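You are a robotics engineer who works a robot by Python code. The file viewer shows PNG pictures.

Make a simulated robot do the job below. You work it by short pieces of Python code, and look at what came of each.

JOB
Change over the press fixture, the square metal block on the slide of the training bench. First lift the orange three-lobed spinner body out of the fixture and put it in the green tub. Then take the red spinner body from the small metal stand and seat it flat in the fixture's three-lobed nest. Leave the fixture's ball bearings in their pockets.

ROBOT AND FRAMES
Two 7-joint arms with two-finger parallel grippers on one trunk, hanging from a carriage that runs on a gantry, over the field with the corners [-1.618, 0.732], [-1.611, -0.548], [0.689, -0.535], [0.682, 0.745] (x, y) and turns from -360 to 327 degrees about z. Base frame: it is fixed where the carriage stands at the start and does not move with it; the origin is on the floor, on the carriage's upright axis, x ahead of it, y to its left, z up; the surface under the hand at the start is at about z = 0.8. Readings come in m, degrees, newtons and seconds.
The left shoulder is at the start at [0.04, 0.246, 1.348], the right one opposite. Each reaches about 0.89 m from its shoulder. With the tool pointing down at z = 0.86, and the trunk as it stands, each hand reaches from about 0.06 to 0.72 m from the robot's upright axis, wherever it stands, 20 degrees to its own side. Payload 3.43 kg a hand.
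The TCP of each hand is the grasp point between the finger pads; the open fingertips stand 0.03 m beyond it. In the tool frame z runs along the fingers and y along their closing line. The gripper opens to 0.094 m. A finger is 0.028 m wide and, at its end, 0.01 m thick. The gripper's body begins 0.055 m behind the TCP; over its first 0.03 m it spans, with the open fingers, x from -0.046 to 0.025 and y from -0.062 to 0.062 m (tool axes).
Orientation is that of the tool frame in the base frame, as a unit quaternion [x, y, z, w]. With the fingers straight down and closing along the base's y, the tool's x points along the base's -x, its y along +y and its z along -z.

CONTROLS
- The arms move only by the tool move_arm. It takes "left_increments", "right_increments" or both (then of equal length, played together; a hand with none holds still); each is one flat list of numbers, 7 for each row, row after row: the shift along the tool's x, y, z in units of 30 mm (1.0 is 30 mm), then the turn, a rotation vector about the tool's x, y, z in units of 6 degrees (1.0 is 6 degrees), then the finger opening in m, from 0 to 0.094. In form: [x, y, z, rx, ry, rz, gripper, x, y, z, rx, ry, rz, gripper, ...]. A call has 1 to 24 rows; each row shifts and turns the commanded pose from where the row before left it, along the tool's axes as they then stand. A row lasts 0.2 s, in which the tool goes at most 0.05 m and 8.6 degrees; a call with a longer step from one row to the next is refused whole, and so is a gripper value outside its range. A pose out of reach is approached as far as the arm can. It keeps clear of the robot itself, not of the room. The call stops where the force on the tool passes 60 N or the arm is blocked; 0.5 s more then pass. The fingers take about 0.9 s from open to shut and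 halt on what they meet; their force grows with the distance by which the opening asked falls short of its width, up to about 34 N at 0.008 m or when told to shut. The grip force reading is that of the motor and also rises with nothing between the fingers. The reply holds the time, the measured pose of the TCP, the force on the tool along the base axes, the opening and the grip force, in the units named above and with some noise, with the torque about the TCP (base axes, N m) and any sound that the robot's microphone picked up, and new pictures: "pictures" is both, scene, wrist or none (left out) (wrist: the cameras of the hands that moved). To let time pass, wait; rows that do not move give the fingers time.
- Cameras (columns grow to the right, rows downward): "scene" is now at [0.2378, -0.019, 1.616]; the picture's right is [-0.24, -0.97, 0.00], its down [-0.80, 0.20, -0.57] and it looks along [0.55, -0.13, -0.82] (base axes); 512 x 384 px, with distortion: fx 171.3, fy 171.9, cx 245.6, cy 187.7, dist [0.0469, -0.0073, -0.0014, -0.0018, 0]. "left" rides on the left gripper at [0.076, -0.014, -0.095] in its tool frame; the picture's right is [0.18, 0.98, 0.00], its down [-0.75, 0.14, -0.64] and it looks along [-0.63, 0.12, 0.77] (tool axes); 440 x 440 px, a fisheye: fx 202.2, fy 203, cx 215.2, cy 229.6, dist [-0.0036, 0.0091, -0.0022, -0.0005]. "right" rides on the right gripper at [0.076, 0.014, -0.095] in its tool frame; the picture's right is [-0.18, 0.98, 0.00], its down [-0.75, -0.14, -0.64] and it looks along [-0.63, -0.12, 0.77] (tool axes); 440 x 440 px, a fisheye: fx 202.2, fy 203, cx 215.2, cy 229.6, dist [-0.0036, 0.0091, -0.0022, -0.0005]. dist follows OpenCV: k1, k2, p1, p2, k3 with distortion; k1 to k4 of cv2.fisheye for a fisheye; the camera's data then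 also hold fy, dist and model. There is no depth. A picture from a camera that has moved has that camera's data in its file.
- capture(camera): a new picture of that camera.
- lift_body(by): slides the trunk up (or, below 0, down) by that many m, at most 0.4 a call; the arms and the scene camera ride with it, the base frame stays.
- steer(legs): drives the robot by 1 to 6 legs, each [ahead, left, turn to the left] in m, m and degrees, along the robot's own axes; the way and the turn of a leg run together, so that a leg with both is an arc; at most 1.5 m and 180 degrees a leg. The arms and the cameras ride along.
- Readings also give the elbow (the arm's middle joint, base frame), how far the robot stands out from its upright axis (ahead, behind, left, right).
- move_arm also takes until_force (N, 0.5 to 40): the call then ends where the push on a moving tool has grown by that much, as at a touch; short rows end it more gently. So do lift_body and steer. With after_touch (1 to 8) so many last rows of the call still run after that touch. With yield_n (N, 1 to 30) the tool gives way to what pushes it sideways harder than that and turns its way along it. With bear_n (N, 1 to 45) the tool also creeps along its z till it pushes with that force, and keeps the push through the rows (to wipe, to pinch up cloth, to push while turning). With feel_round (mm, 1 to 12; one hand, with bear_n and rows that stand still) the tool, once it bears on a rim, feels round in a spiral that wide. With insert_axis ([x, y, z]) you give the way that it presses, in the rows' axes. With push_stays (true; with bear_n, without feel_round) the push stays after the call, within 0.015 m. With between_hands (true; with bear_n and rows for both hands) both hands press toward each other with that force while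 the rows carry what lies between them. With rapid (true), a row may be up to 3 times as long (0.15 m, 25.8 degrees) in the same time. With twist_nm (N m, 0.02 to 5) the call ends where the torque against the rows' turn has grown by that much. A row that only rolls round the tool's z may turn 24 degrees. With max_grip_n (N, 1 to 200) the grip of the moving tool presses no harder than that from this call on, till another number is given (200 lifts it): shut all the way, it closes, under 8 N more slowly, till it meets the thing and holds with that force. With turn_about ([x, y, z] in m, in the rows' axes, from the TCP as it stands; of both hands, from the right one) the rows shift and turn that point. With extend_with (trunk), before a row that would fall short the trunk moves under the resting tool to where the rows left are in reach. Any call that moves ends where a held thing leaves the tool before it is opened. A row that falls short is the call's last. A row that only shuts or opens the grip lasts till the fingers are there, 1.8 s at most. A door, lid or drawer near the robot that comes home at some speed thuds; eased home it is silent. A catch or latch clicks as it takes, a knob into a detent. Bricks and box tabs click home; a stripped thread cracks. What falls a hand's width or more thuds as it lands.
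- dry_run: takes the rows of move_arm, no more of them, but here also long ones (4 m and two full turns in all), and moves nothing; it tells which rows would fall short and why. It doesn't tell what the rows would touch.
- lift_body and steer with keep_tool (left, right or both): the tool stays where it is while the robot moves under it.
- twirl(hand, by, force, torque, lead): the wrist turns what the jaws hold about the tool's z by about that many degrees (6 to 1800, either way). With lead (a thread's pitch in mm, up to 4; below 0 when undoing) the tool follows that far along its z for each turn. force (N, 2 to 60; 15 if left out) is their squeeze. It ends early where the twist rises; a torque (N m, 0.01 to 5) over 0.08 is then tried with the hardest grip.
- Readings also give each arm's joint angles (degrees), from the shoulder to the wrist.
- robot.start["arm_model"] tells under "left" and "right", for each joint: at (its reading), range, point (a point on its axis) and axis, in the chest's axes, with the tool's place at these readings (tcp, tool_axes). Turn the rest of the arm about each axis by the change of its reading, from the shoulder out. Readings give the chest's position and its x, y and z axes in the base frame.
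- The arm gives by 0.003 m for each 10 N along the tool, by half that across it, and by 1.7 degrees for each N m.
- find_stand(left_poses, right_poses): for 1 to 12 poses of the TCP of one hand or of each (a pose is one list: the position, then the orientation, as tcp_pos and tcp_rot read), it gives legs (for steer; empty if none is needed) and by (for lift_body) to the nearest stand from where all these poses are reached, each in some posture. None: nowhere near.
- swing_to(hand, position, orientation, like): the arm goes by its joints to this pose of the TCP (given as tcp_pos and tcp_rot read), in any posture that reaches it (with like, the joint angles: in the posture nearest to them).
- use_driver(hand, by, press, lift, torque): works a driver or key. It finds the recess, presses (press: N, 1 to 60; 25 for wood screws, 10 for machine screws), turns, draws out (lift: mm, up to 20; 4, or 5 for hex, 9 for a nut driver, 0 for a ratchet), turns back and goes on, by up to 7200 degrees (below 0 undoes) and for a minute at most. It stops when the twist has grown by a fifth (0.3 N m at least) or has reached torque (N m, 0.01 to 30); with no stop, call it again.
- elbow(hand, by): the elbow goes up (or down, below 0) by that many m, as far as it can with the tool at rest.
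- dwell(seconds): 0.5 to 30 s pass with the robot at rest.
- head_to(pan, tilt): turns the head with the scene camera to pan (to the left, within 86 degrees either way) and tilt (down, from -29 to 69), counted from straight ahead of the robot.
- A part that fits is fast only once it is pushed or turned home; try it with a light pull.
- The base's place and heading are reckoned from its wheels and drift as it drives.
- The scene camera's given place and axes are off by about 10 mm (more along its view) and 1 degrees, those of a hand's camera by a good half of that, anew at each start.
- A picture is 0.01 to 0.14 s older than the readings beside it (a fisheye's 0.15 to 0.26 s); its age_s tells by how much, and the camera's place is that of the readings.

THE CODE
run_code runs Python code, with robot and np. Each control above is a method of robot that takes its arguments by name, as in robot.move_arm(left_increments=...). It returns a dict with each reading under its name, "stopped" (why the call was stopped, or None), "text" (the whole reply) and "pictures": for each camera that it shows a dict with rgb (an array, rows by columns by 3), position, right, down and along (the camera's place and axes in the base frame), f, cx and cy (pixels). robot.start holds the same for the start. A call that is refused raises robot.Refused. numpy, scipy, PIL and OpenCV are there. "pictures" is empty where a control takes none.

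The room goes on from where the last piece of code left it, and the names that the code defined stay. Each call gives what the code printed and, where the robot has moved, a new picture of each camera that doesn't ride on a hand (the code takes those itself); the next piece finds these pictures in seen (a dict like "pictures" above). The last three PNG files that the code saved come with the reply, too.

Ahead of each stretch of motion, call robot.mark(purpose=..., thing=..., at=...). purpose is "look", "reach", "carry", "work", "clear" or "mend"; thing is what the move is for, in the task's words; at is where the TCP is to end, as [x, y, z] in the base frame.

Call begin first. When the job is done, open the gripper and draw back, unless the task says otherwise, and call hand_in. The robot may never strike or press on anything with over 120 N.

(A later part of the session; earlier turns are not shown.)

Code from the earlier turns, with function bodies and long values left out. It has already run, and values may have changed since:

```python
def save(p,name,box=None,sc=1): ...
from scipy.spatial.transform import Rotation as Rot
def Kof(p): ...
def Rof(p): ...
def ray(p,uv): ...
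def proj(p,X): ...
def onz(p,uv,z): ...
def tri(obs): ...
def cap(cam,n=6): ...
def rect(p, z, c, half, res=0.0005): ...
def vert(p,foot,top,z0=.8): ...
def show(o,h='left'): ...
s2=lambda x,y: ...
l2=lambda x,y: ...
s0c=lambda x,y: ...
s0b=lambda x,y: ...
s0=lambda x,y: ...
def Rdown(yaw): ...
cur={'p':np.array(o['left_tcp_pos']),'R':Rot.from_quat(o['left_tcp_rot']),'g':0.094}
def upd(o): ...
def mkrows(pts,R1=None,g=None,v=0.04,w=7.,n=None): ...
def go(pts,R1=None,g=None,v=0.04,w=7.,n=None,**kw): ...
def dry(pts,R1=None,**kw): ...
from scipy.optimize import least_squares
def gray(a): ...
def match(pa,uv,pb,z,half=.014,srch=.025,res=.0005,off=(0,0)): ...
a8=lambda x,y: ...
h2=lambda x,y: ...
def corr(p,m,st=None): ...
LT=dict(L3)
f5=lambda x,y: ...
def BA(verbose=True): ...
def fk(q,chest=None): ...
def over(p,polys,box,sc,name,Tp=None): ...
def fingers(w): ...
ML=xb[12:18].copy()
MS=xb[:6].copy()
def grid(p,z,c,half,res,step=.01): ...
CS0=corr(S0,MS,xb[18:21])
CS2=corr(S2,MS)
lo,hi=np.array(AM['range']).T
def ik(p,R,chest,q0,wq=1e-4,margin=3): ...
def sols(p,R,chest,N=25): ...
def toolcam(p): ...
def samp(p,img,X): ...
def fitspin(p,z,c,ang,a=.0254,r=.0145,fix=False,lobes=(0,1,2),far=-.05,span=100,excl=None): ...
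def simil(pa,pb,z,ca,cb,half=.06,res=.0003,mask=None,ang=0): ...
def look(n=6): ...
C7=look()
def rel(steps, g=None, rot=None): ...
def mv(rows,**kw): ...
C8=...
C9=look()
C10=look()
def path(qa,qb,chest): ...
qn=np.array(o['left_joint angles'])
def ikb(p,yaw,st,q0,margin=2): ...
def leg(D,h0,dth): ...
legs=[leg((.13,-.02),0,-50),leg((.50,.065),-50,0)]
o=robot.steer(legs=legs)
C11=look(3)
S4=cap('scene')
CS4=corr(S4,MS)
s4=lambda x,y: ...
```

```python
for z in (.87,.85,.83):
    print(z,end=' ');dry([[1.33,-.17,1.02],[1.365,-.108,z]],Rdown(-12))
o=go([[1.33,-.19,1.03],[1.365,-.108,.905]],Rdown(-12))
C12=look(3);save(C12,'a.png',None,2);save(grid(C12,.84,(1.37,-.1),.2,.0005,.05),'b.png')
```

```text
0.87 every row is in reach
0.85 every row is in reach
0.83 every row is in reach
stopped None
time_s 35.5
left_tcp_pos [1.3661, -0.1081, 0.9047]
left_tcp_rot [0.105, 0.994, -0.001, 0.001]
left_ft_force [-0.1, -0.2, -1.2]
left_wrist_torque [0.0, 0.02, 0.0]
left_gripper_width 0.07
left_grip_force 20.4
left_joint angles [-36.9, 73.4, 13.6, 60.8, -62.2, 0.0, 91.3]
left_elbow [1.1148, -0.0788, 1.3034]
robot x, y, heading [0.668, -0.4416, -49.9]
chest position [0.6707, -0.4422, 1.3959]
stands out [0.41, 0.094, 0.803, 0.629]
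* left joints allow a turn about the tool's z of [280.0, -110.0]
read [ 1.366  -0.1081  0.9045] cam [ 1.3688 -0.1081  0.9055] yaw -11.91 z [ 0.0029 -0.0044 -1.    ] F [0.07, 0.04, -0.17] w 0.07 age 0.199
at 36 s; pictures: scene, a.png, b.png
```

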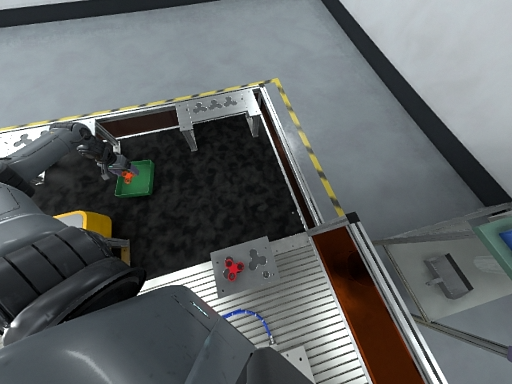

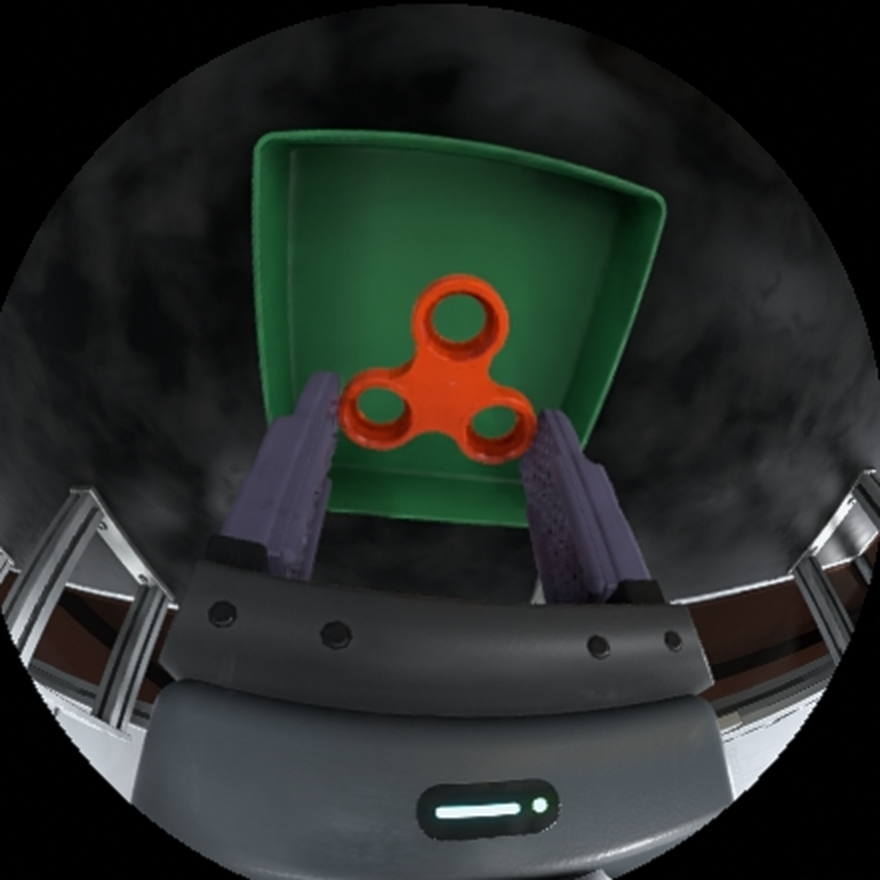

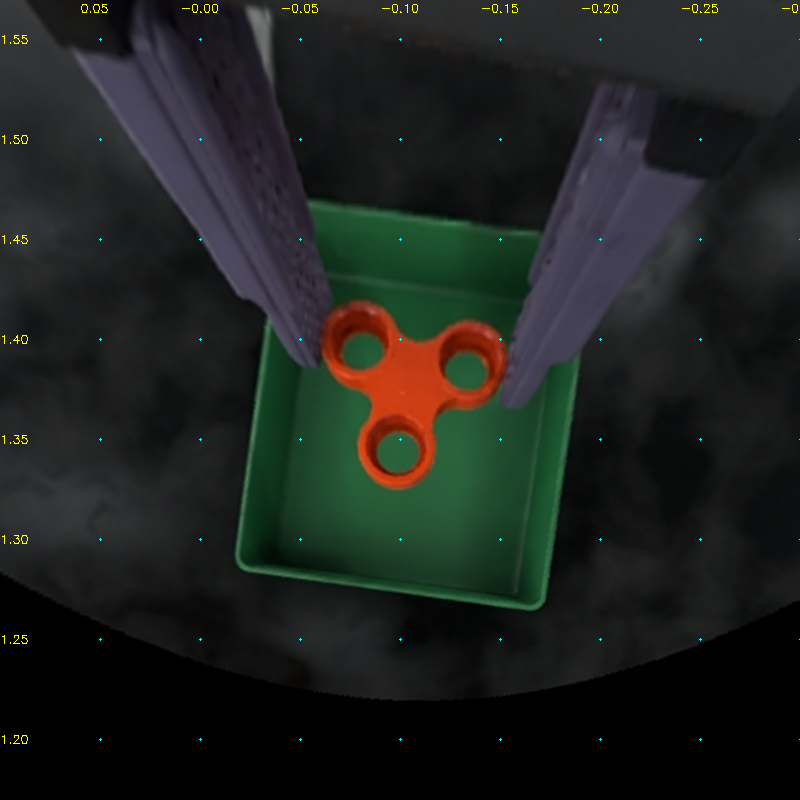

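```python
o=mv(rel([[0,0,-.005]]*11+[[0,0,-.003]]*10),until_force=3)
C13=look(3);save(C13,'a.png',None,2)
```

```text
stopped stopped in row 18 (left hand): the force on the tool changed by as much as was asked; the commanded pose now lies on the row's line, as far along as the tool got
time_s 40.0
left_tcp_pos [1.3654, -0.1078, 0.8359]
left_tcp_rot [0.104, 0.995, -0.001, 0.0]
left_ft_force [-0.3, -0.3, 0.3]
left_wrist_torque [0.04, -0.01, -0.01]
left_gripper_width 0.07
left_grip_force 19.4
left_joint angles [-11.2, 66.0, -8.2, 44.3, -59.3, -2.7, 80.8]
left_elbow [1.1218, -0.1174, 1.249]
robot x, y, heading [0.668, -0.4416, -49.9]
chest position [0.6707, -0.4422, 1.3958]
stands out [0.41, 0.094, 0.806, 0.629]
* left joints allow a turn about the tool's z of [290.0, -330.0]
* stopped in row 18 (left hand) the force on the tool changed by as much as was asked; the commanded pose now lies on the row's line, as far along as the tool got
read [ 1.3655 -0.1079  0.8359] cam [ 1.3663 -0.1095  0.8369] yaw -11.87 z [ 0.0008 -0.0031 -1.    ] F [-0.16, 0.22, 0.39] w 0.07 age 0.22
at 41 s; pictures: scene, a.png
```

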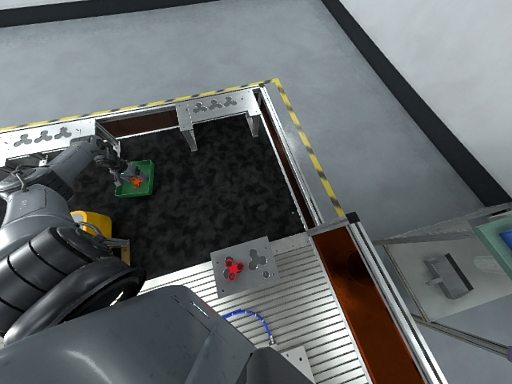

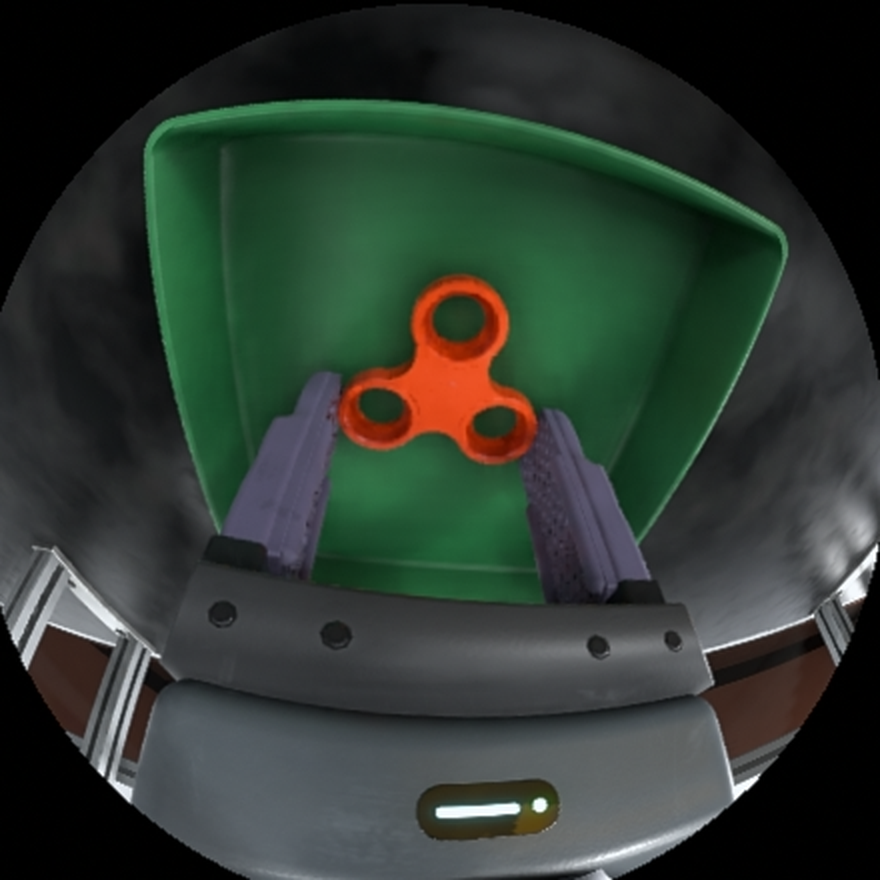

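```python
ch=np.array(cur['o']['chest position']);Z=Rot.from_euler('z',-49.9,degrees=True)
tg=ch*[1,1,0]+Z.apply([.43,.27,1.09]);print(tg)
pts=[[1.362,-.11,.93],[1.33,-.19,1.05],tg]
rows,g=mkrows(pts,Rdown(-45.8),g=.085);t=robot.dry_run(left_increments=rows)['text'];print(t)
if 'every row' in t:
    robot.mark(purpose="clear",thing="orange spinner body",at=tg.tolist())
    o=mv(rel([[0,0,0]],g=.085))
    o=go(pts,Rdown(-45.8))
```

```text
[ 1.1542 -0.5972  1.09  ]
every row is in reach
stopped None
time_s 41.3
left_tcp_pos [1.3655, -0.1079, 0.8358]
left_tcp_rot [0.104, 0.995, -0.001, 0.0]
left_ft_force [-0.2, -0.1, -0.7]
left_wrist_torque [0.0, -0.03, -0.06]
left_gripper_width 0.0847
left_grip_force 0.1
left_joint angles [-11.1, 66.0, -8.2, 44.3, -59.3, -2.7, 80.8]
left_elbow [1.1218, -0.1174, 1.249]
robot x, y, heading [0.668, -0.4416, -49.9]
chest position [0.6707, -0.4422, 1.3959]
stands out [0.41, 0.094, 0.806, 0.629]
* left_mean force [0.2, -0.03, -0.24]
* right_mean force [0.0, 0.18, 0.36]
* left joints allow a turn about the tool's z of [290.0, -330.0]
stopped None
time_s 45.4
left_tcp_pos [1.154, -0.5984, 1.0868]
left_tcp_rot [0.39, 0.921, 0.003, -0.001]
left_ft_force [0.5, -0.6, 0.8]
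left_wrist_torque [-0.02, 0.0, 0.01]
left_gripper_width 0.0847
left_grip_force 0.0
left_joint angles [-59.9, 138.2, 40.8, 116.1, -56.1, 8.4, 161.1]
left_elbow [1.2019, -0.3614, 1.5068]
robot x, y, heading [0.668, -0.4416, -49.9]
chest position [0.6707, -0.4421, 1.3959]
stands out [0.483, 0.094, 0.539, 0.629]
* left joints allow a turn about the tool's z of [330.0, -10.0]
at 45 s; pictures: scene
```

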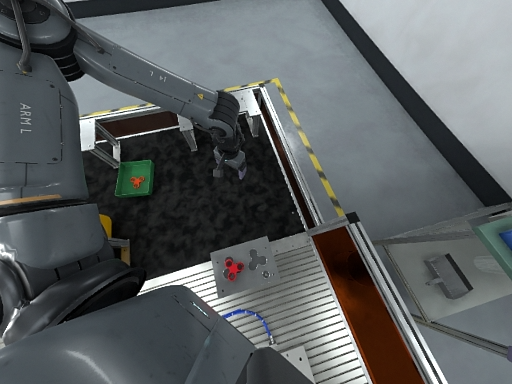

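```python
def drive_for(tp,yaw):
    o=cur['o'];ax=np.array(o['chest axes']);h0=np.degrees(np.arctan2(ax[0,1],ax[0,0]));ch=np.array(o['chest position'])
    M=cur['R'].as_matrix();y0=np.degrees(np.arctan2(-M[1,0],-M[0,0]));dth=yaw-y0
    c1=np.array(tp[:2])-Rot.from_euler('z',dth,degrees=True).apply(cur['p']-ch)[:2]
    return c1-ch[:2],h0,dth
D,h0,dth=drive_for([.823,-.522],-28.8);print(D,h0,dth)
robot.mark(purpose="reach",thing="red spinner body",at=[0.823,-0.522,1.003])
o=robot.steer(legs=[leg(D,h0,dth)]);upd(o);show(o)
C14=look();print(fitspin(C14,.977,(.812,-.516),151))
save(C14,'a.png',None,2);save(grid(C14,.977,(.812,-.516),.07,.00014),'b.png')
```

```text
[-0.3556 -0.0726] -49.82689466600701 17.10015781176895
stopped None
time_s 47.9
left_tcp_pos [0.825, -0.5232, 1.0874]
left_tcp_rot [0.248, 0.969, 0.003, 0.0]
left_ft_force [-0.7, -0.5, 0.5]
left_wrist_torque [0.0, 0.03, -0.01]
left_gripper_width 0.0847
left_grip_force 0.0
left_joint angles [-59.8, 138.1, 40.8, 116.2, -56.2, 8.3, 161.0]
left_elbow [0.8004, -0.282, 1.5071]
robot x, y, heading [0.3199, -0.5138, -32.4]
chest position [0.3169, -0.5153, 1.3947]
stands out [0.483, 0.094, 0.539, 0.629]
read [ 0.8245 -0.5232  1.0874] cam [ 0.8256 -0.5244  1.0883] yaw -28.65 z [-0.0012  0.0035 -1.    ] F [0.08, 0.14, 0.01] w 0.0847 age 0.208
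[  0.8116  -0.5187 152.1179  24.47    14.8182   0.1101  79.    ]
at 48 s; pictures: scene, a.png, b.png
```

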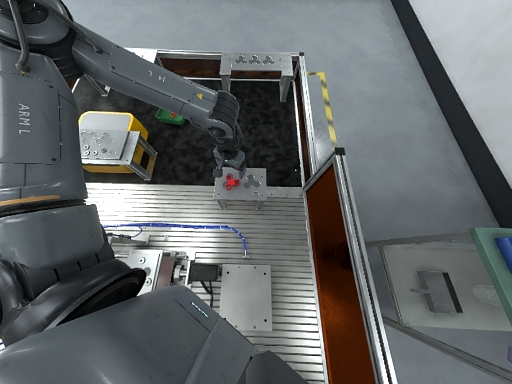

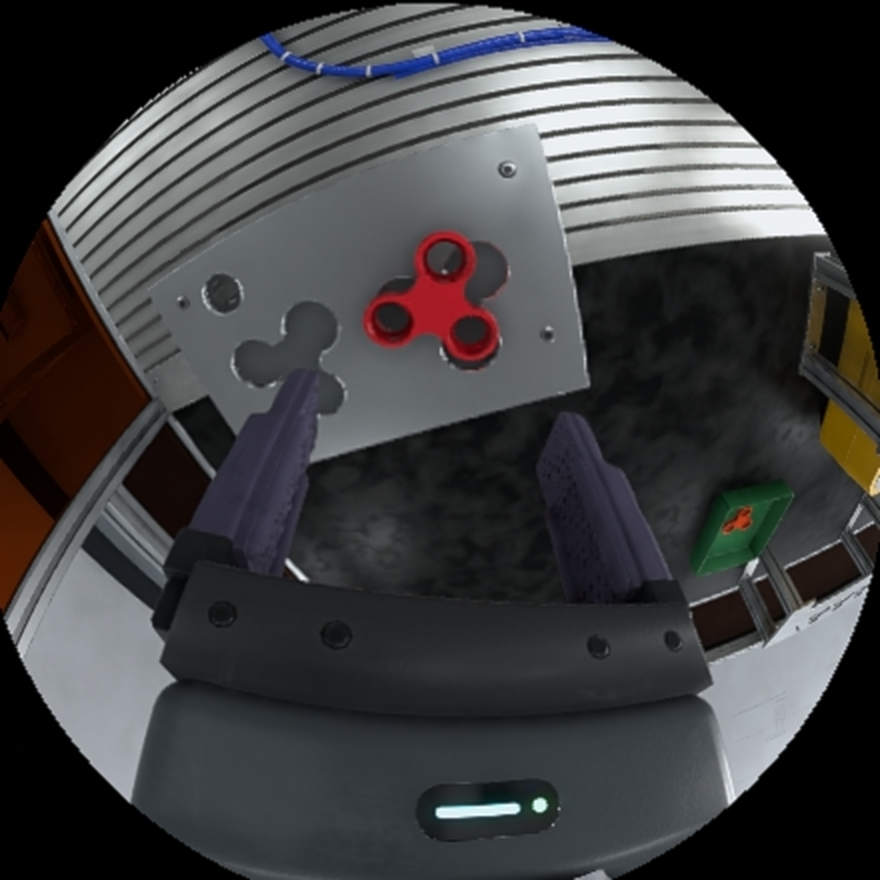

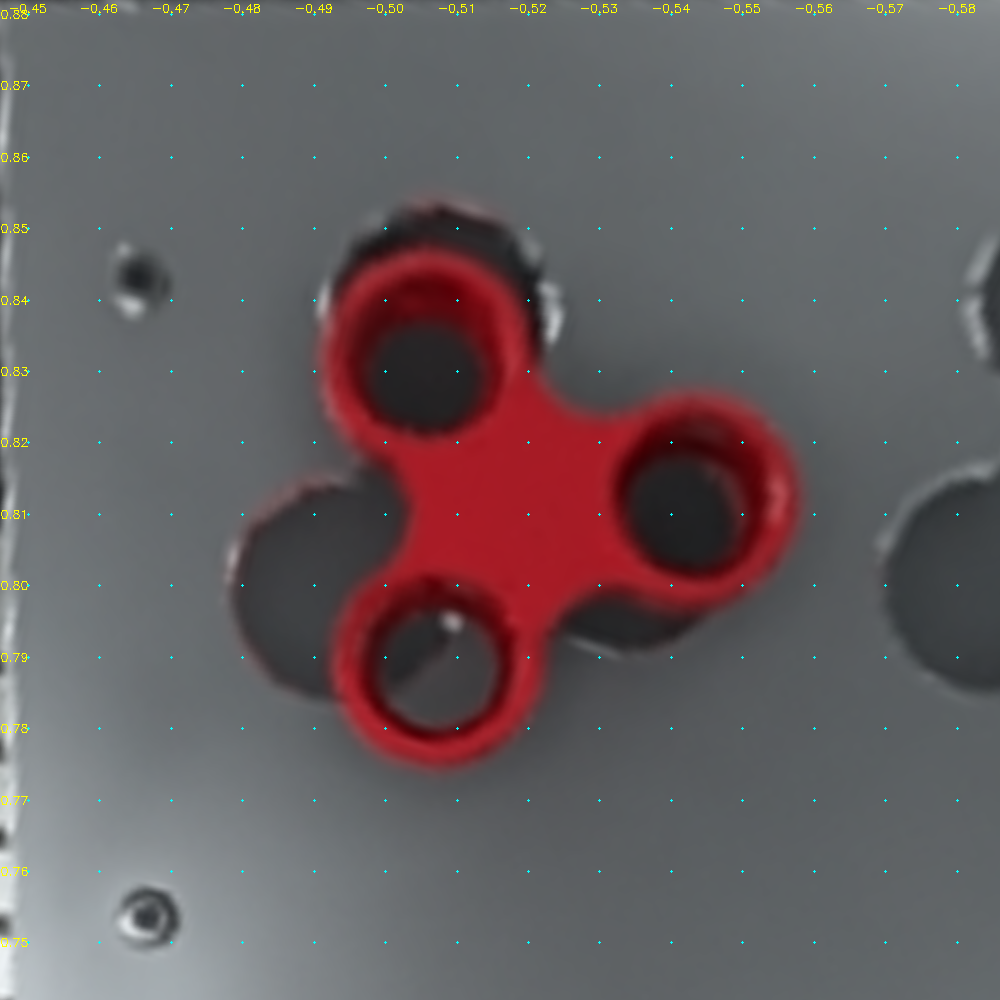

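```python
TC=corr(LT,ML)
def intool(C):
    q=dict(TC);q['rgb']=C['rgb']
    # flip to a z-up frame: x ahead, y left, origin TCP
    Fm=np.diag([-1.,1,-1])
    for k in['position','right','down','along']:q[k]=Fm@TC[k]
    return q
def edges(p,x,sh,outer_near=True):
    rgb=p['rgb'].astype(float);img=rgb[...,0]-.5*(rgb[...,1]+rgb[...,2]);E=[]
    for k in range(3):
        th=x[5]+k*2*np.pi/3;L=x[:2]+sh[0]*np.array([np.cos(th),np.sin(th)])
        sft=(p['position'][:2]-L)*sh[2]/(p['position'][2]-x[2]+sh[2])
        for typ,phs in((0,th+np.radians(np.arange(-100,101,4))),(1,np.radians(np.arange(0,360,8)))):
            for ph in phs:
                d=np.array([np.cos(ph),np.sin(ph)])
                if typ==0:
                    if not outer_near and d@sft>0:continue
                    c=L;t=sh[1]+max(0,d@sft-.0008)+np.linspace(-.0022,.0025,41)
                else: c=L+sft;t=sh[3]*.93-np.linspace(-.0022,.0035,41)
                v=samp(p,img,np.c_[c+t[:,None]*d,np.full(41,x[2])])
                gq=-np.gradient(v);i=gq[4:-4].argmax()+4
                if v[:i].max()-v[i:].min()<25:continue
                wv=np.clip(gq-.4*gq[i],0,None)*(abs(np.arange(41)-i)<12)
                E.append((k,typ,*(c+d*(wv@t/wv.sum())),x[2]))
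    return np.array(E)
def resid(p,E,x,sh):
    Rm=(Rot.from_rotvec([x[3],x[4],0])*Rot.from_euler('z',x[5])).as_matrix()
    o_=(p['position']-x[:3])@Rm;D=(E[:,2:]-p['position'])@Rm
    th=E[:,0]*2*np.pi/3;L=sh[0]*np.c_[np.cos(th),np.sin(th)]
    A=o_[:2]+D[:,:2]*((0-o_[2])/D[:,2])[:,None]-L;B=o_[:2]+D[:,:2]*((-sh[2]-o_[2])/D[:,2])[:,None]-L
    u=np.clip(-(A*(B-A)).sum(1)/((B-A)**2).sum(1),0,1)
    ro=np.linalg.norm(A+u[:,None]*(B-A),axis=1)-sh[1]
    rh=np.maximum(np.linalg.norm(A,axis=1)-sh[4],np.linalg.norm(B,axis=1)-sh[3])
    return np.where(E[:,1]==0,ro,rh)
SH=np.array([.0245,.0144,.008,.0085,.011])
def fit3(p,x0,free=False,tilt=.003,outer_near=True,zfix=False):
    x=np.array(x0,float);sh=SH.copy()
    for it in range(4):
        E=edges(p,x,sh,outer_near)
        def S(y): return SH+(np.r_[0,y[6:10]] if free else np.r_[0,y[6],0,y[7],y[7]])
        f=lambda y:np.r_[resid(p,E,y[:6],S(y))/.0003,y[3:5]/tilt,y[6:]/.003,(y[2]-x0[2])/(1e-5 if zfix else 1)]
        s=least_squares(f,np.r_[x,0,0,0,0],loss='soft_l1',x_scale=[.001]*3+[.02]*3+[.001]*4);x=s.x[:6];sh=S(s.x)
    print('pos',(x[:3]*1000).round(2),'ang',np.degrees(x[3:]).round(2),'shape',(sh*1000).round(2),'rms',(np.std(s.fun)*.3).round(2),len(E));return x,sh
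x0=[-.0125,0,-.026,0,0,np.pi]
for C in(C10,C11,C12,C13): fit3(intool(C),x0,True)
fit3(intool(C14),[-.015,-.002,-.109,0,0,np.pi],True)
```

```text
pos [-12.04   0.35 -29.61] ang [ -0.13  -0.25 181.36] shape [24.5  14.58  8.21  8.81 11.58] rms 0.2 288
pos [-12.06   0.44 -29.45] ang [ -0.09  -0.5  181.7 ] shape [24.5  14.79  8.75  8.55 11.36] rms 0.27 288
pos [-12.07   0.36 -29.45] ang [ -0.18  -0.55 181.38] shape [24.5  14.71  8.33  8.59 11.4 ] rms 0.18 288
pos [-12.04   0.35 -29.06] ang [  0.14  -0.09 181.56] shape [24.5  14.66  8.12  8.52 11.49] rms 0.18 288
pos [ -14.45   -1.93 -111.46] ang [  0.13   0.01 180.86] shape [24.5  14.5  10.67  9.18 11.17] rms 0.37 288
at 48 s; pictures: none, as the robot has not moved
```

```python
o=robot.lift_body(by=-0.04);upd(o);show(o)
SH=np.array([.0245,.01465,.0082,.0086,.0114])
C15=look()
xr,_=fit3(intool(C15),[-.0145,-.002,-.0715,0,0,np.pi],outer_near=False)
fit3(intool(C15),[-.0145,-.002,-.0715,0,0,np.pi],tilt=.05)
fit3(intool(C14),[-.0145,-.002,-.1115,0,0,np.pi],outer_near=False)
print('orange refs')
for C,z in((C7,-.055),(C8,-.0295),(C9,-.0295),(C10,-.0295)): fit3(intool(C),[-.012,0,z,0,0,np.pi],outer_near=False)
save(C15,'a.png',(110,70,330,290),4)
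```

```text
stopped None
time_s 49.6
left_tcp_pos [0.8253, -0.5227, 1.0488]
left_tcp_rot [0.248, 0.969, 0.003, 0.0]
left_ft_force [0.5, -0.2, 0.1]
left_wrist_torque [0.0, 0.0, -0.02]
left_gripper_width 0.0847
left_grip_force 0.0
left_joint angles [-59.6, 138.2, 40.7, 116.2, -56.0, 8.4, 161.1]
left_elbow [0.8002, -0.2825, 1.4704]
robot x, y, heading [0.3195, -0.5139, -32.4]
chest position [0.3168, -0.5151, 1.3545]
stands out [0.483, 0.094, 0.539, 0.629]
read [ 0.8253 -0.5225  1.0486] cam [ 0.8269 -0.5228  1.0494] yaw -28.64 z [ 0.001   0.0068 -1.    ] F [-0.3, -0.04, -0.25] w 0.0847 age 0.215
pos [-15.63  -2.02 -69.84] ang [  0.1    0.54 180.87] shape [24.5  14.46  8.2   8.67 11.47] rms 0.31 216
pos [-15.55  -1.9  -69.38] ang [ -0.17   1.42 180.81] shape [24.5  14.28  8.2   8.71 11.51] rms 0.39 288
pos [ -14.83   -2.24 -110.72] ang [  0.42   1.21 181.04] shape [24.5  14.71  8.2   8.77 11.57] rms 0.4 216
orange refs
pos [-12.22   0.14 -53.63] ang [  1.03   0.03 180.32] shape [24.5  14.39  8.2   8.69 11.49] rms 0.18 217
pos [-12.15  -0.49 -28.3 ] ang [  1.31  -1.06 180.47] shape [24.5  14.36  8.2   8.7  11.5 ] rms 0.25 218
pos [-12.07   0.24 -29.21] ang [  0.04  -0.08 181.58] shape [24.5  14.41  8.2   8.74 11.54] rms 0.2 216
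pos [-12.09   0.3  -29.51] ang [ -0.1   -0.19 181.34] shape [24.5  14.57  8.2   8.8  11.6 ] rms 0.2 217
at 50 s; pictures: scene, a.png
```

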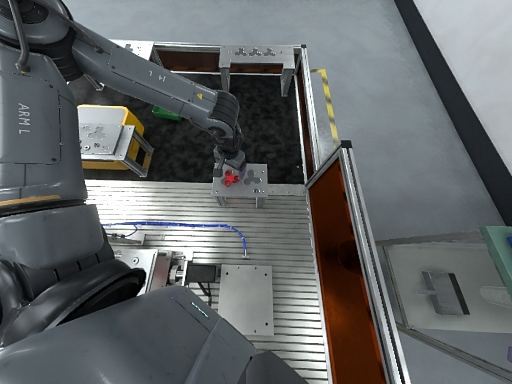

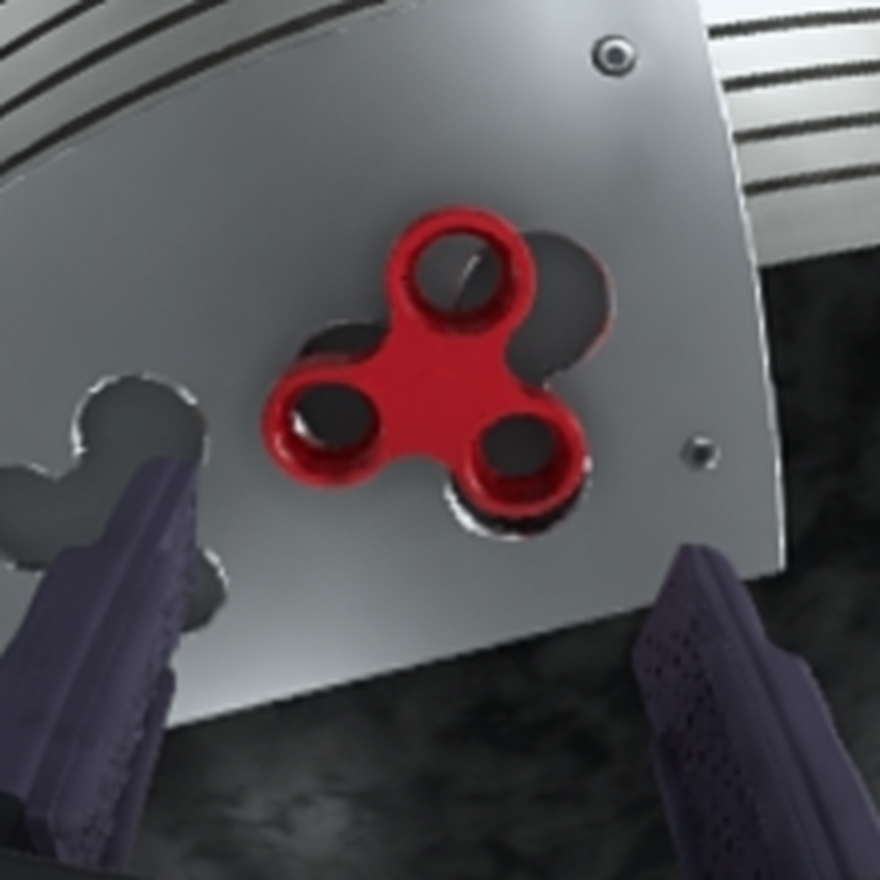

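```python
tg=cur['p']+cur['R'].apply([.0034,-.0022,.041]);print(tg)
rows,g=mkrows([tg],Rdown(-28.4),v=.01);t=robot.dry_run(left_increments=rows)['text'];print(t)
if 'every row' in t:
    o=mv(rows)
    C16=look()
    fit3(intool(C16),[-.012,0,-.0295,0,0,np.pi],outer_near=False);fit3(intool(C16),[-.012,0,-.0295,0,0,np.pi],tilt=.05)
    save(np.hstack([C16['rgb'][110:270,140:300],C8['rgb'][110:270,140:300]]),'a.png',None,4)
```

```text
[ 0.8213 -0.5226  1.0076]
every row is in reach
stopped None
time_s 51.5
left_tcp_pos [0.8202, -0.5234, 1.0126]
left_tcp_rot [0.247, 0.969, -0.007, -0.002]
left_ft_force [-2.6, 2.9, 13.4]
left_wrist_torque [-0.45, 0.33, -0.11]
left_gripper_width 0.0846
left_grip_force 0.1
left_joint angles [-64.6, 138.8, 39.6, 114.8, -51.9, 4.7, 160.5]
left_elbow [0.8095, -0.2888, 1.4469]
robot x, y, heading [0.3194, -0.5138, -32.4]
chest position [0.3172, -0.5146, 1.3549]
stands out [0.48, 0.094, 0.538, 0.629]
* left joints allow a turn about the tool's z of [330.0, -10.0]
read [ 0.8203 -0.5236  1.0124] cam [ 0.8223 -0.5233  1.0117] yaw -28.86 z [-0.0095 -0.0159 -0.9998] F [-2.06, 2.86, 14.15] w 0.0846 age 0.199
pos [-16.85  -9.92 -22.26] ang [  0.15  -0.33 190.23] shape [24.5  12.29  8.2   7.76 10.56] rms 0.79 102
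pos [-22.81  -5.63 -16.14] ang [-11.93  -7.28 179.12] shape [24.5  11.4   8.2   6.78  9.58] rms 0.46 60
at 52 s; pictures: scene, a.png
```

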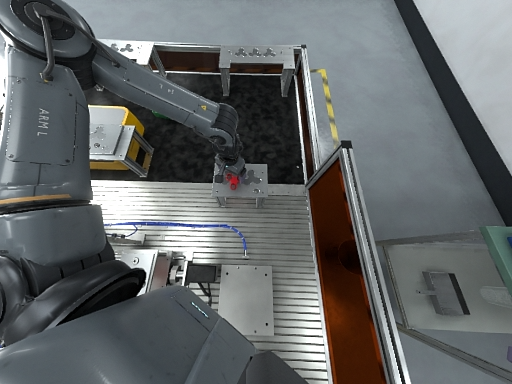

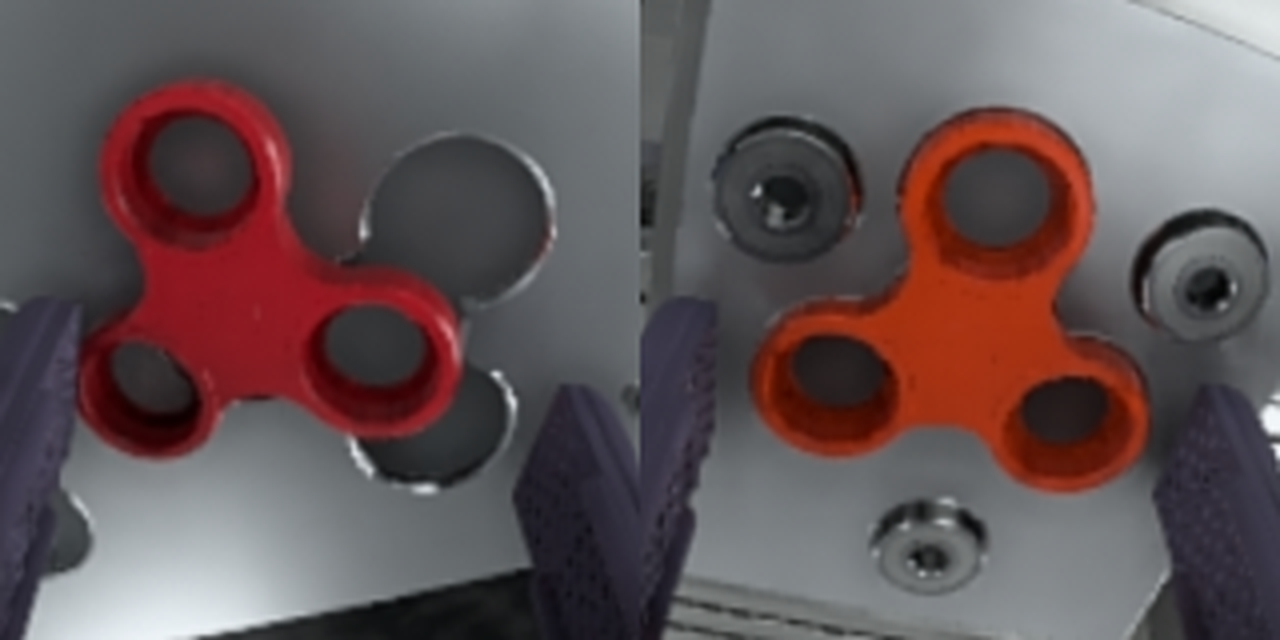

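```python
T16=intool(C16)
uv=np.array([[195,178],[150,392],[380,355]])/4+[140,110]-.5
P=onz(T16,uv,-.033);print(P,np.linalg.norm(P-np.roll(P,1,0),axis=1));c=P.mean(0);an=np.arctan2(*(P[0]-c)[[1,0]])
for tl in(.003,.2):
    x,_=fit3(T16,[c[0],c[1],-.033,0,0,an],tilt=tl);x,_=fit3(T16,x,tilt=tl,outer_near=False)
save(np.hstack([grid(C15,.982,(.812,-.525),.06,.0002),grid(C16,.982,(.812,-.525),.06,.0002)]),'a.png')
save(C16,'b.png',None,2.5)
B3=(255*(C16['rgb']/255.)**.7).astype(np.uint8);save(B3,'c.png',(125,120,275,250),7)
print(np.array(rows).reshape(-1,7))
```

```text
[[-0.0366 -0.0264 -0.033 ]
 [ 0.0047 -0.0294 -0.033 ]
 [-0.0105  0.0094 -0.033 ]] [0.0443 0.0414 0.0417]
pos [-13.97 -17.07 -30.69] ang [   8.16    0.55 -155.24] shape [24.5  14.58  8.2   8.7  11.5 ] rms 0.97 223
pos [-13.86 -17.07 -30.97] ang [   7.89    0.5  -155.43] shape [24.5  14.64  8.2   8.67 11.47] rms 1.08 162
pos [-14.06 -17.11 -30.5 ] ang [   8.61    0.59 -155.12] shape [24.5  14.55  8.2   8.73 11.53] rms 0.24 223
pos [-14.06 -17.18 -30.5 ] ang [   8.73    0.49 -155.13] shape [24.5  14.49  8.2   8.71 11.51] rms 0.24 161
[[ 0.0113 -0.0073  0.1367  0.0056 -0.0014 -0.0052  0.085 ]
 [ 0.0227 -0.0145  0.2733  0.0111 -0.0028 -0.0104  0.085 ]
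 [ 0.0228 -0.0142  0.2733  0.0111 -0.0028 -0.0104  0.085 ]
 [ 0.0229 -0.0138  0.2734  0.0111 -0.0028 -0.0104  0.085 ]
 [ 0.023  -0.0135  0.2734  0.0111 -0.0028 -0.0104  0.085 ]
 [ 0.0115 -0.0066  0.1367  0.0056 -0.0014 -0.0052  0.085 ]]
at 52 s; pictures: a.png, b.png, c.png
```

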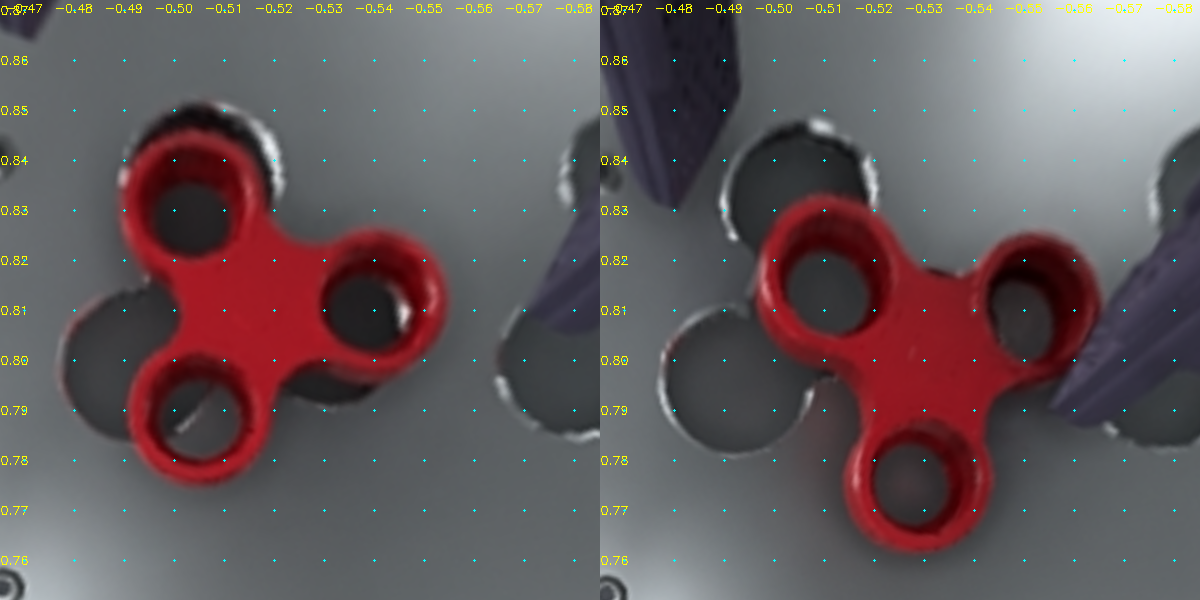

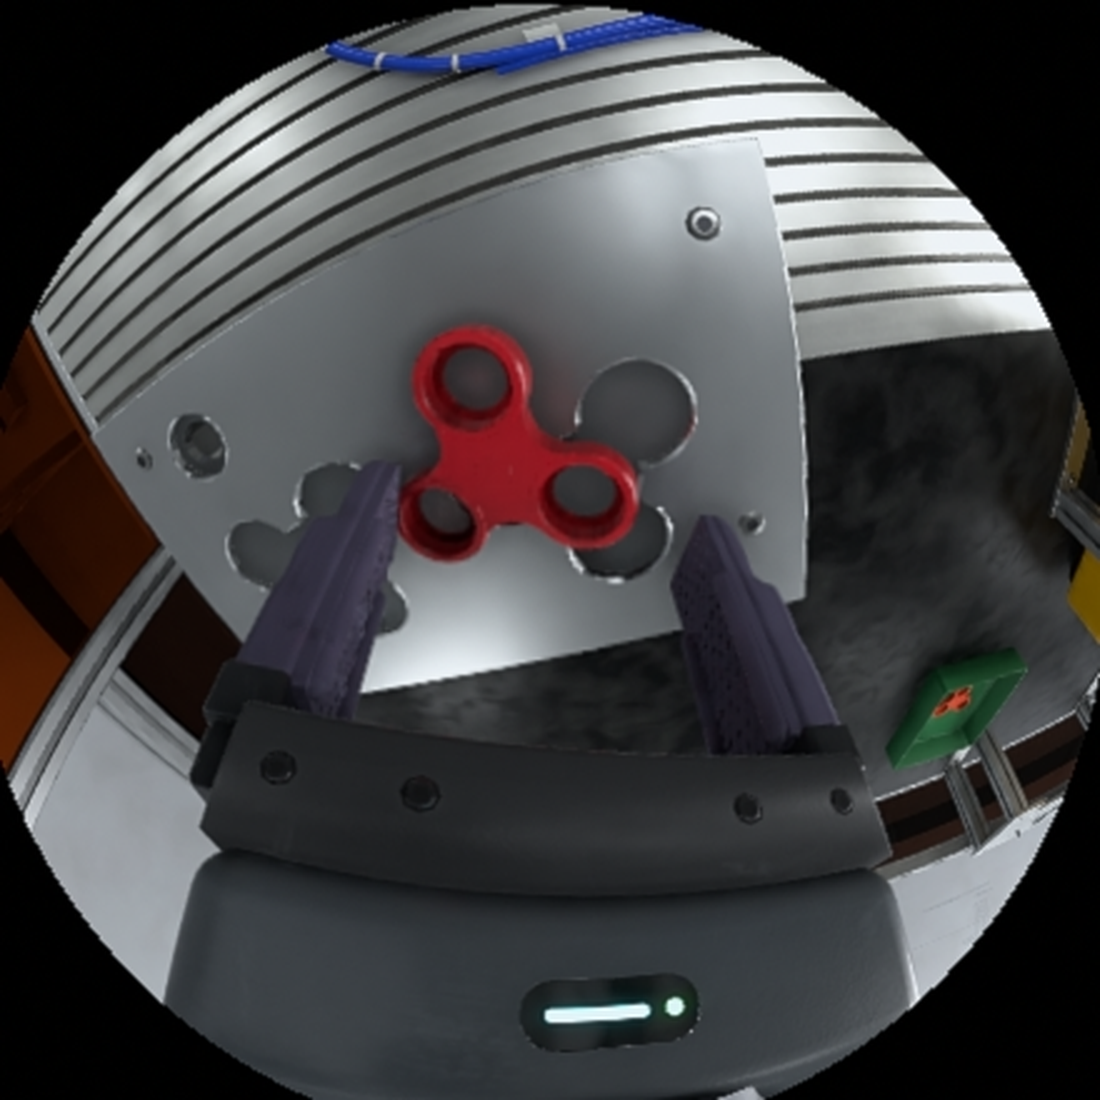

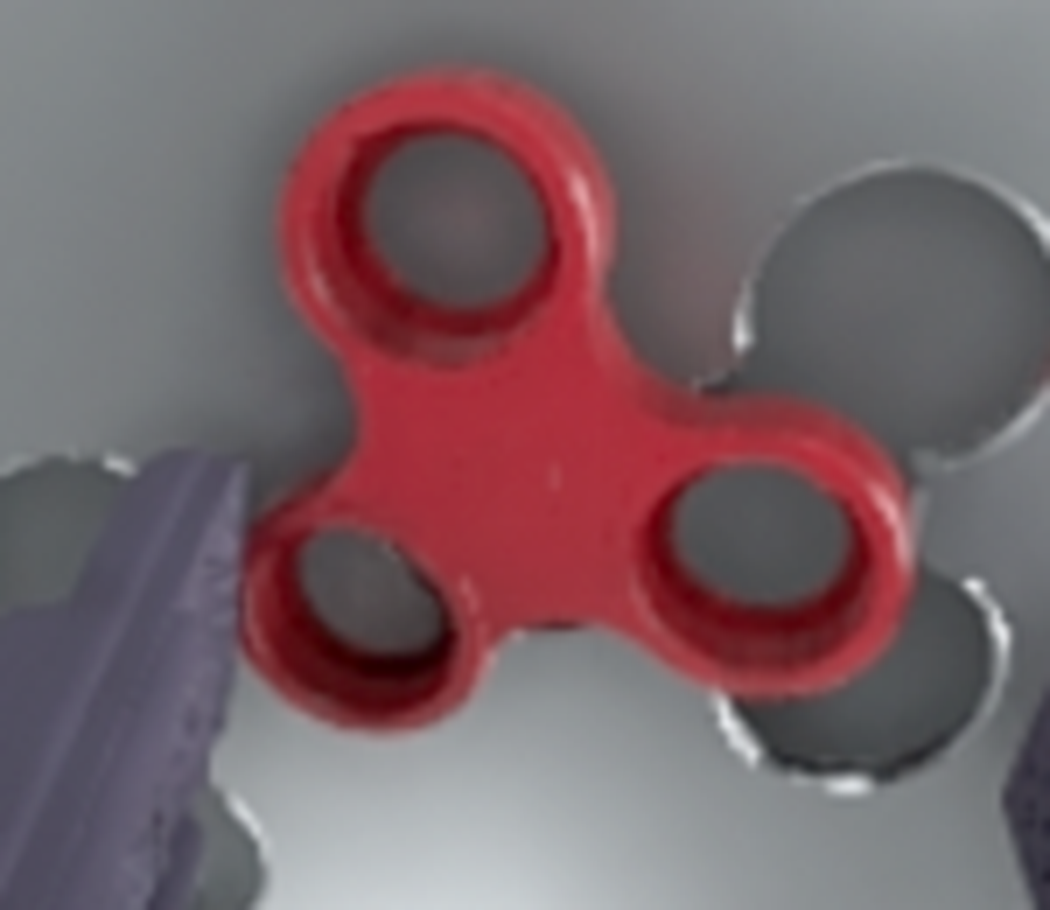

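```python
robot.mark(purpose="mend",thing="red spinner body",at=[0.821,-0.523,1.03])
o=mv(rel([[0,0,.0015]]*6+[[0,0,.003]]*4))
C17=look()
save(grid(C17,.982,(.805,-.53),.06,.00015),'a.png')
print(fitspin(C17,.982,(.80,-.53),176))
```

```text
stopped None
time_s 54.3
left_tcp_pos [0.8197, -0.5232, 1.0277]
left_tcp_rot [0.246, 0.969, 0.0, -0.001]
left_ft_force [0.3, -0.4, -0.1]
left_wrist_torque [-0.02, -0.01, -0.01]
left_gripper_width 0.0848
left_grip_force 0.1
left_joint angles [-62.2, 138.8, 39.9, 115.9, -53.8, 6.1, 161.6]
left_elbow [0.8044, -0.2883, 1.4572]
robot x, y, heading [0.3194, -0.5139, -32.4]
chest position [0.3167, -0.515, 1.3545]
stands out [0.479, 0.094, 0.537, 0.629]
* left joints allow a turn about the tool's z of [330.0, -10.0]
read [ 0.8198 -0.5231  1.0276] cam [ 0.8218 -0.5248  1.0292] yaw -28.46 z [-0.0027 -0.0026 -1.    ] F [-0.12, 0.03, -0.08] w 0.0848 age 0.213
[  0.8012  -0.5316 176.9729  24.1935  14.0544   0.1813  79.    ]
at 55 s; pictures: scene, a.png
```

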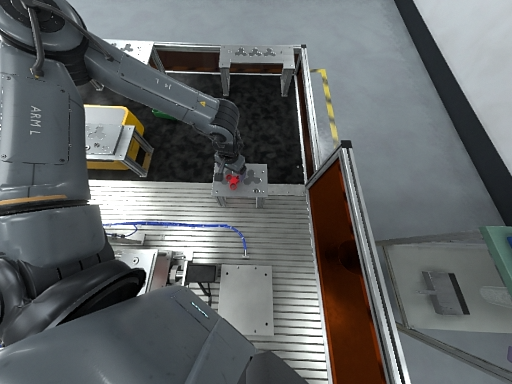

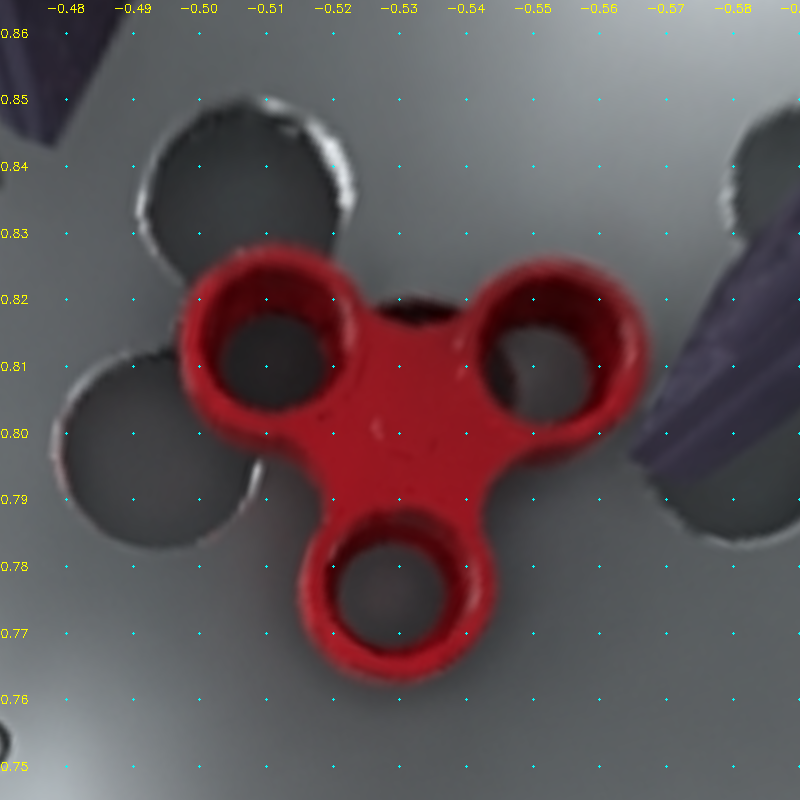

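```python
dry([[.8115,-.5305,1.027]],Rdown(-3),v=.005)
tg=[.7926,-.540,1.027]
rows,g=mkrows([tg],Rdown(-123),g=.094,w=8);t=robot.dry_run(left_increments=rows)['text'];print(t)
if 'every row' in t:
    robot.mark(purpose="mend",thing="red spinner body",at=tg)
    o=mv(rows)
    C18=look();print(fitspin(C18,.982,(.801,-.5316),57))
    save(C18,'a.png',(110,70,330,290),4)
    x,_=fit3(intool(C18),[-.012,0,-.05,0,0,np.pi],outer_near=False);x,_=fit3(intool(C18),x,tilt=.05)
```

```text
left hand would fall short: row 3, 4, 5 (row 3: joint 1, 7 at its end (1 is at the shoulder); short by 0.004 m and 4.0 degrees; another posture of the arm reaches the last pose; with extend_with the robot looks for a place from which the rows are in reach)
every row is in reach
stopped None
time_s 57.8
left_tcp_pos [0.7928, -0.5412, 1.027]
left_tcp_rot [0.878, 0.479, 0.001, 0.001]
left_ft_force [-0.3, 0.0, -0.5]
left_wrist_torque [0.01, -0.01, -0.02]
left_gripper_width 0.0938
left_grip_force 0.1
left_joint angles [-59.1, 145.9, 35.2, 119.3, -47.4, 6.0, 74.9]
left_elbow [0.7955, -0.322, 1.4803]
robot x, y, heading [0.3194, -0.5139, -32.4]
chest position [0.3167, -0.515, 1.355]
stands out [0.477, 0.094, 0.502, 0.629]
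* left joints allow a turn about the tool's z of [240.0, -100.0]
read [ 0.7927 -0.5412  1.0269] cam [ 0.7941 -0.5396  1.0271] yaw -122.8 z [ 0.0038  0.0002 -1.    ] F [-0.09, -0.16, 0.01] w 0.0938 age 0.213
[ 0.7988 -0.53   55.9035 23.9136 14.0226  0.1783 76.    ]
pos [ -9.17  -1.12 -48.27] ang [ -0.01  -1.03 179.05] shape [24.5  14.28  8.2   8.88 11.68] rms 0.32 216
pos [ -9.18  -1.05 -48.5 ] ang [ -0.16  -1.67 179.05] shape [24.5  14.31  8.2   8.85 11.65] rms 0.26 288
at 58 s; pictures: scene, a.png
```

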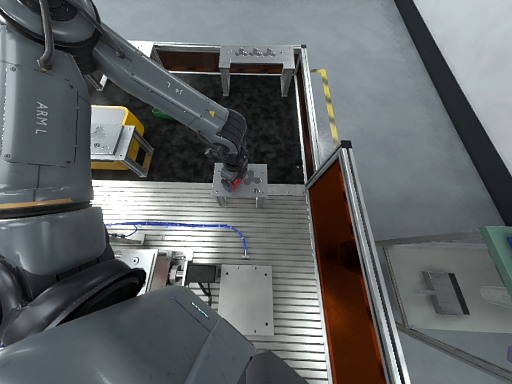

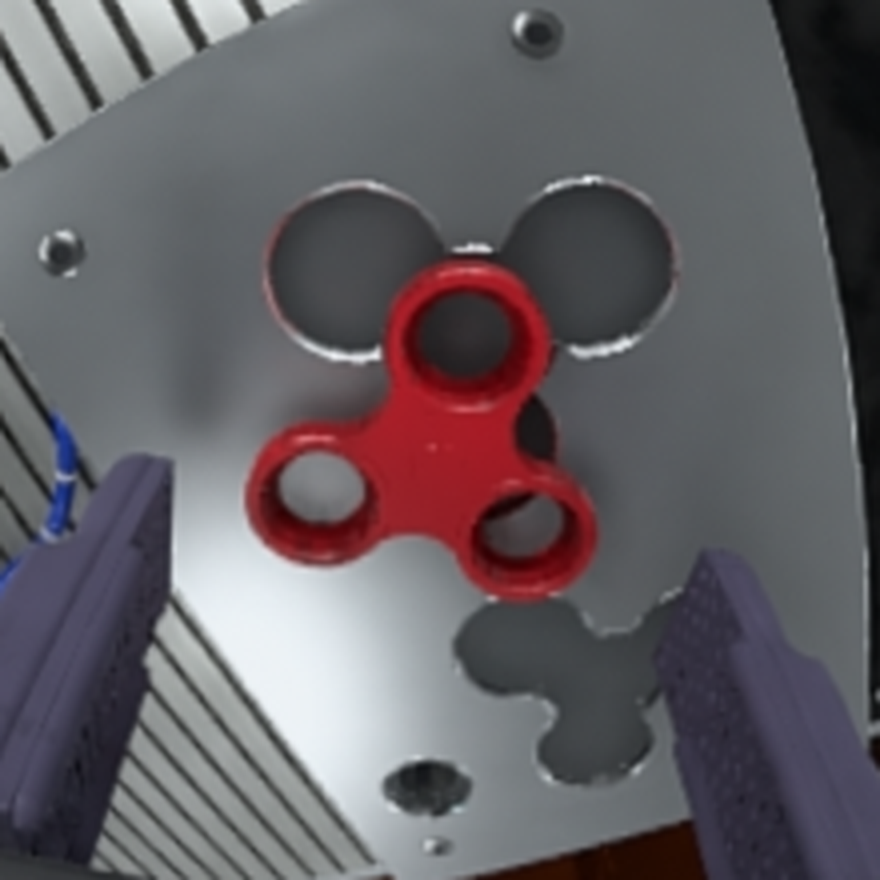

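```python
tg=cur['p']+cur['R'].apply([-.0027,-.0013,.019]);print(tg)
rows,g=mkrows([tg],Rdown(-124.2),n=9);t=robot.dry_run(left_increments=rows)['text'];print(t)
if 'every row' in t:
    robot.mark(purpose="reach",thing="red spinner body",at=tg.tolist())
    o=mv(rows,until_force=3)
    C19=look()
    x,_=fit3(intool(C19),[-.012,0,-.0295,0,0,np.pi],outer_near=False);fit3(intool(C19),x,tilt=.05)
    save(np.hstack([C19['rgb'][110:270,140:300],C8['rgb'][110:270,140:300]]),'a.png',None,4)
```

```text
[ 0.7902 -0.5428  1.0079]
every row is in reach
stopped None
time_s 60.4
left_tcp_pos [0.7905, -0.542, 1.0075]
left_tcp_rot [0.884, 0.468, -0.003, -0.001]
left_ft_force [-0.1, -0.2, -1.0]
left_wrist_torque [0.02, -0.01, -0.02]
left_gripper_width 0.0938
left_grip_force 0.0
left_joint angles [-61.9, 146.8, 34.7, 117.9, -45.7, 4.8, 73.2]
left_elbow [0.8027, -0.3339, 1.4716]
robot x, y, heading [0.3194, -0.5139, -32.4]
chest position [0.3167, -0.515, 1.355]
stands out [0.476, 0.094, 0.497, 0.629]
* left joints allow a turn about the tool's z of [240.0, -100.0]
read [ 0.7905 -0.542   1.0076] cam [ 0.7924 -0.5398  1.0078] yaw -124.34 z [-0.0062  0.0008 -1.    ] F [0.17, 0.41, 0.0] w 0.0938 age 0.224
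pos [-11.22   0.04 -29.24] ang [  0.51  -1.06 180.55] shape [24.5  14.22  8.2   8.98 11.78] rms 0.41 218
pos [-11.26   0.06 -29.46] ang [  0.58  -1.51 180.64] shape [24.5  14.34  8.2   8.93 11.73] rms 0.34 288
at 61 s; pictures: scene, a.png
```

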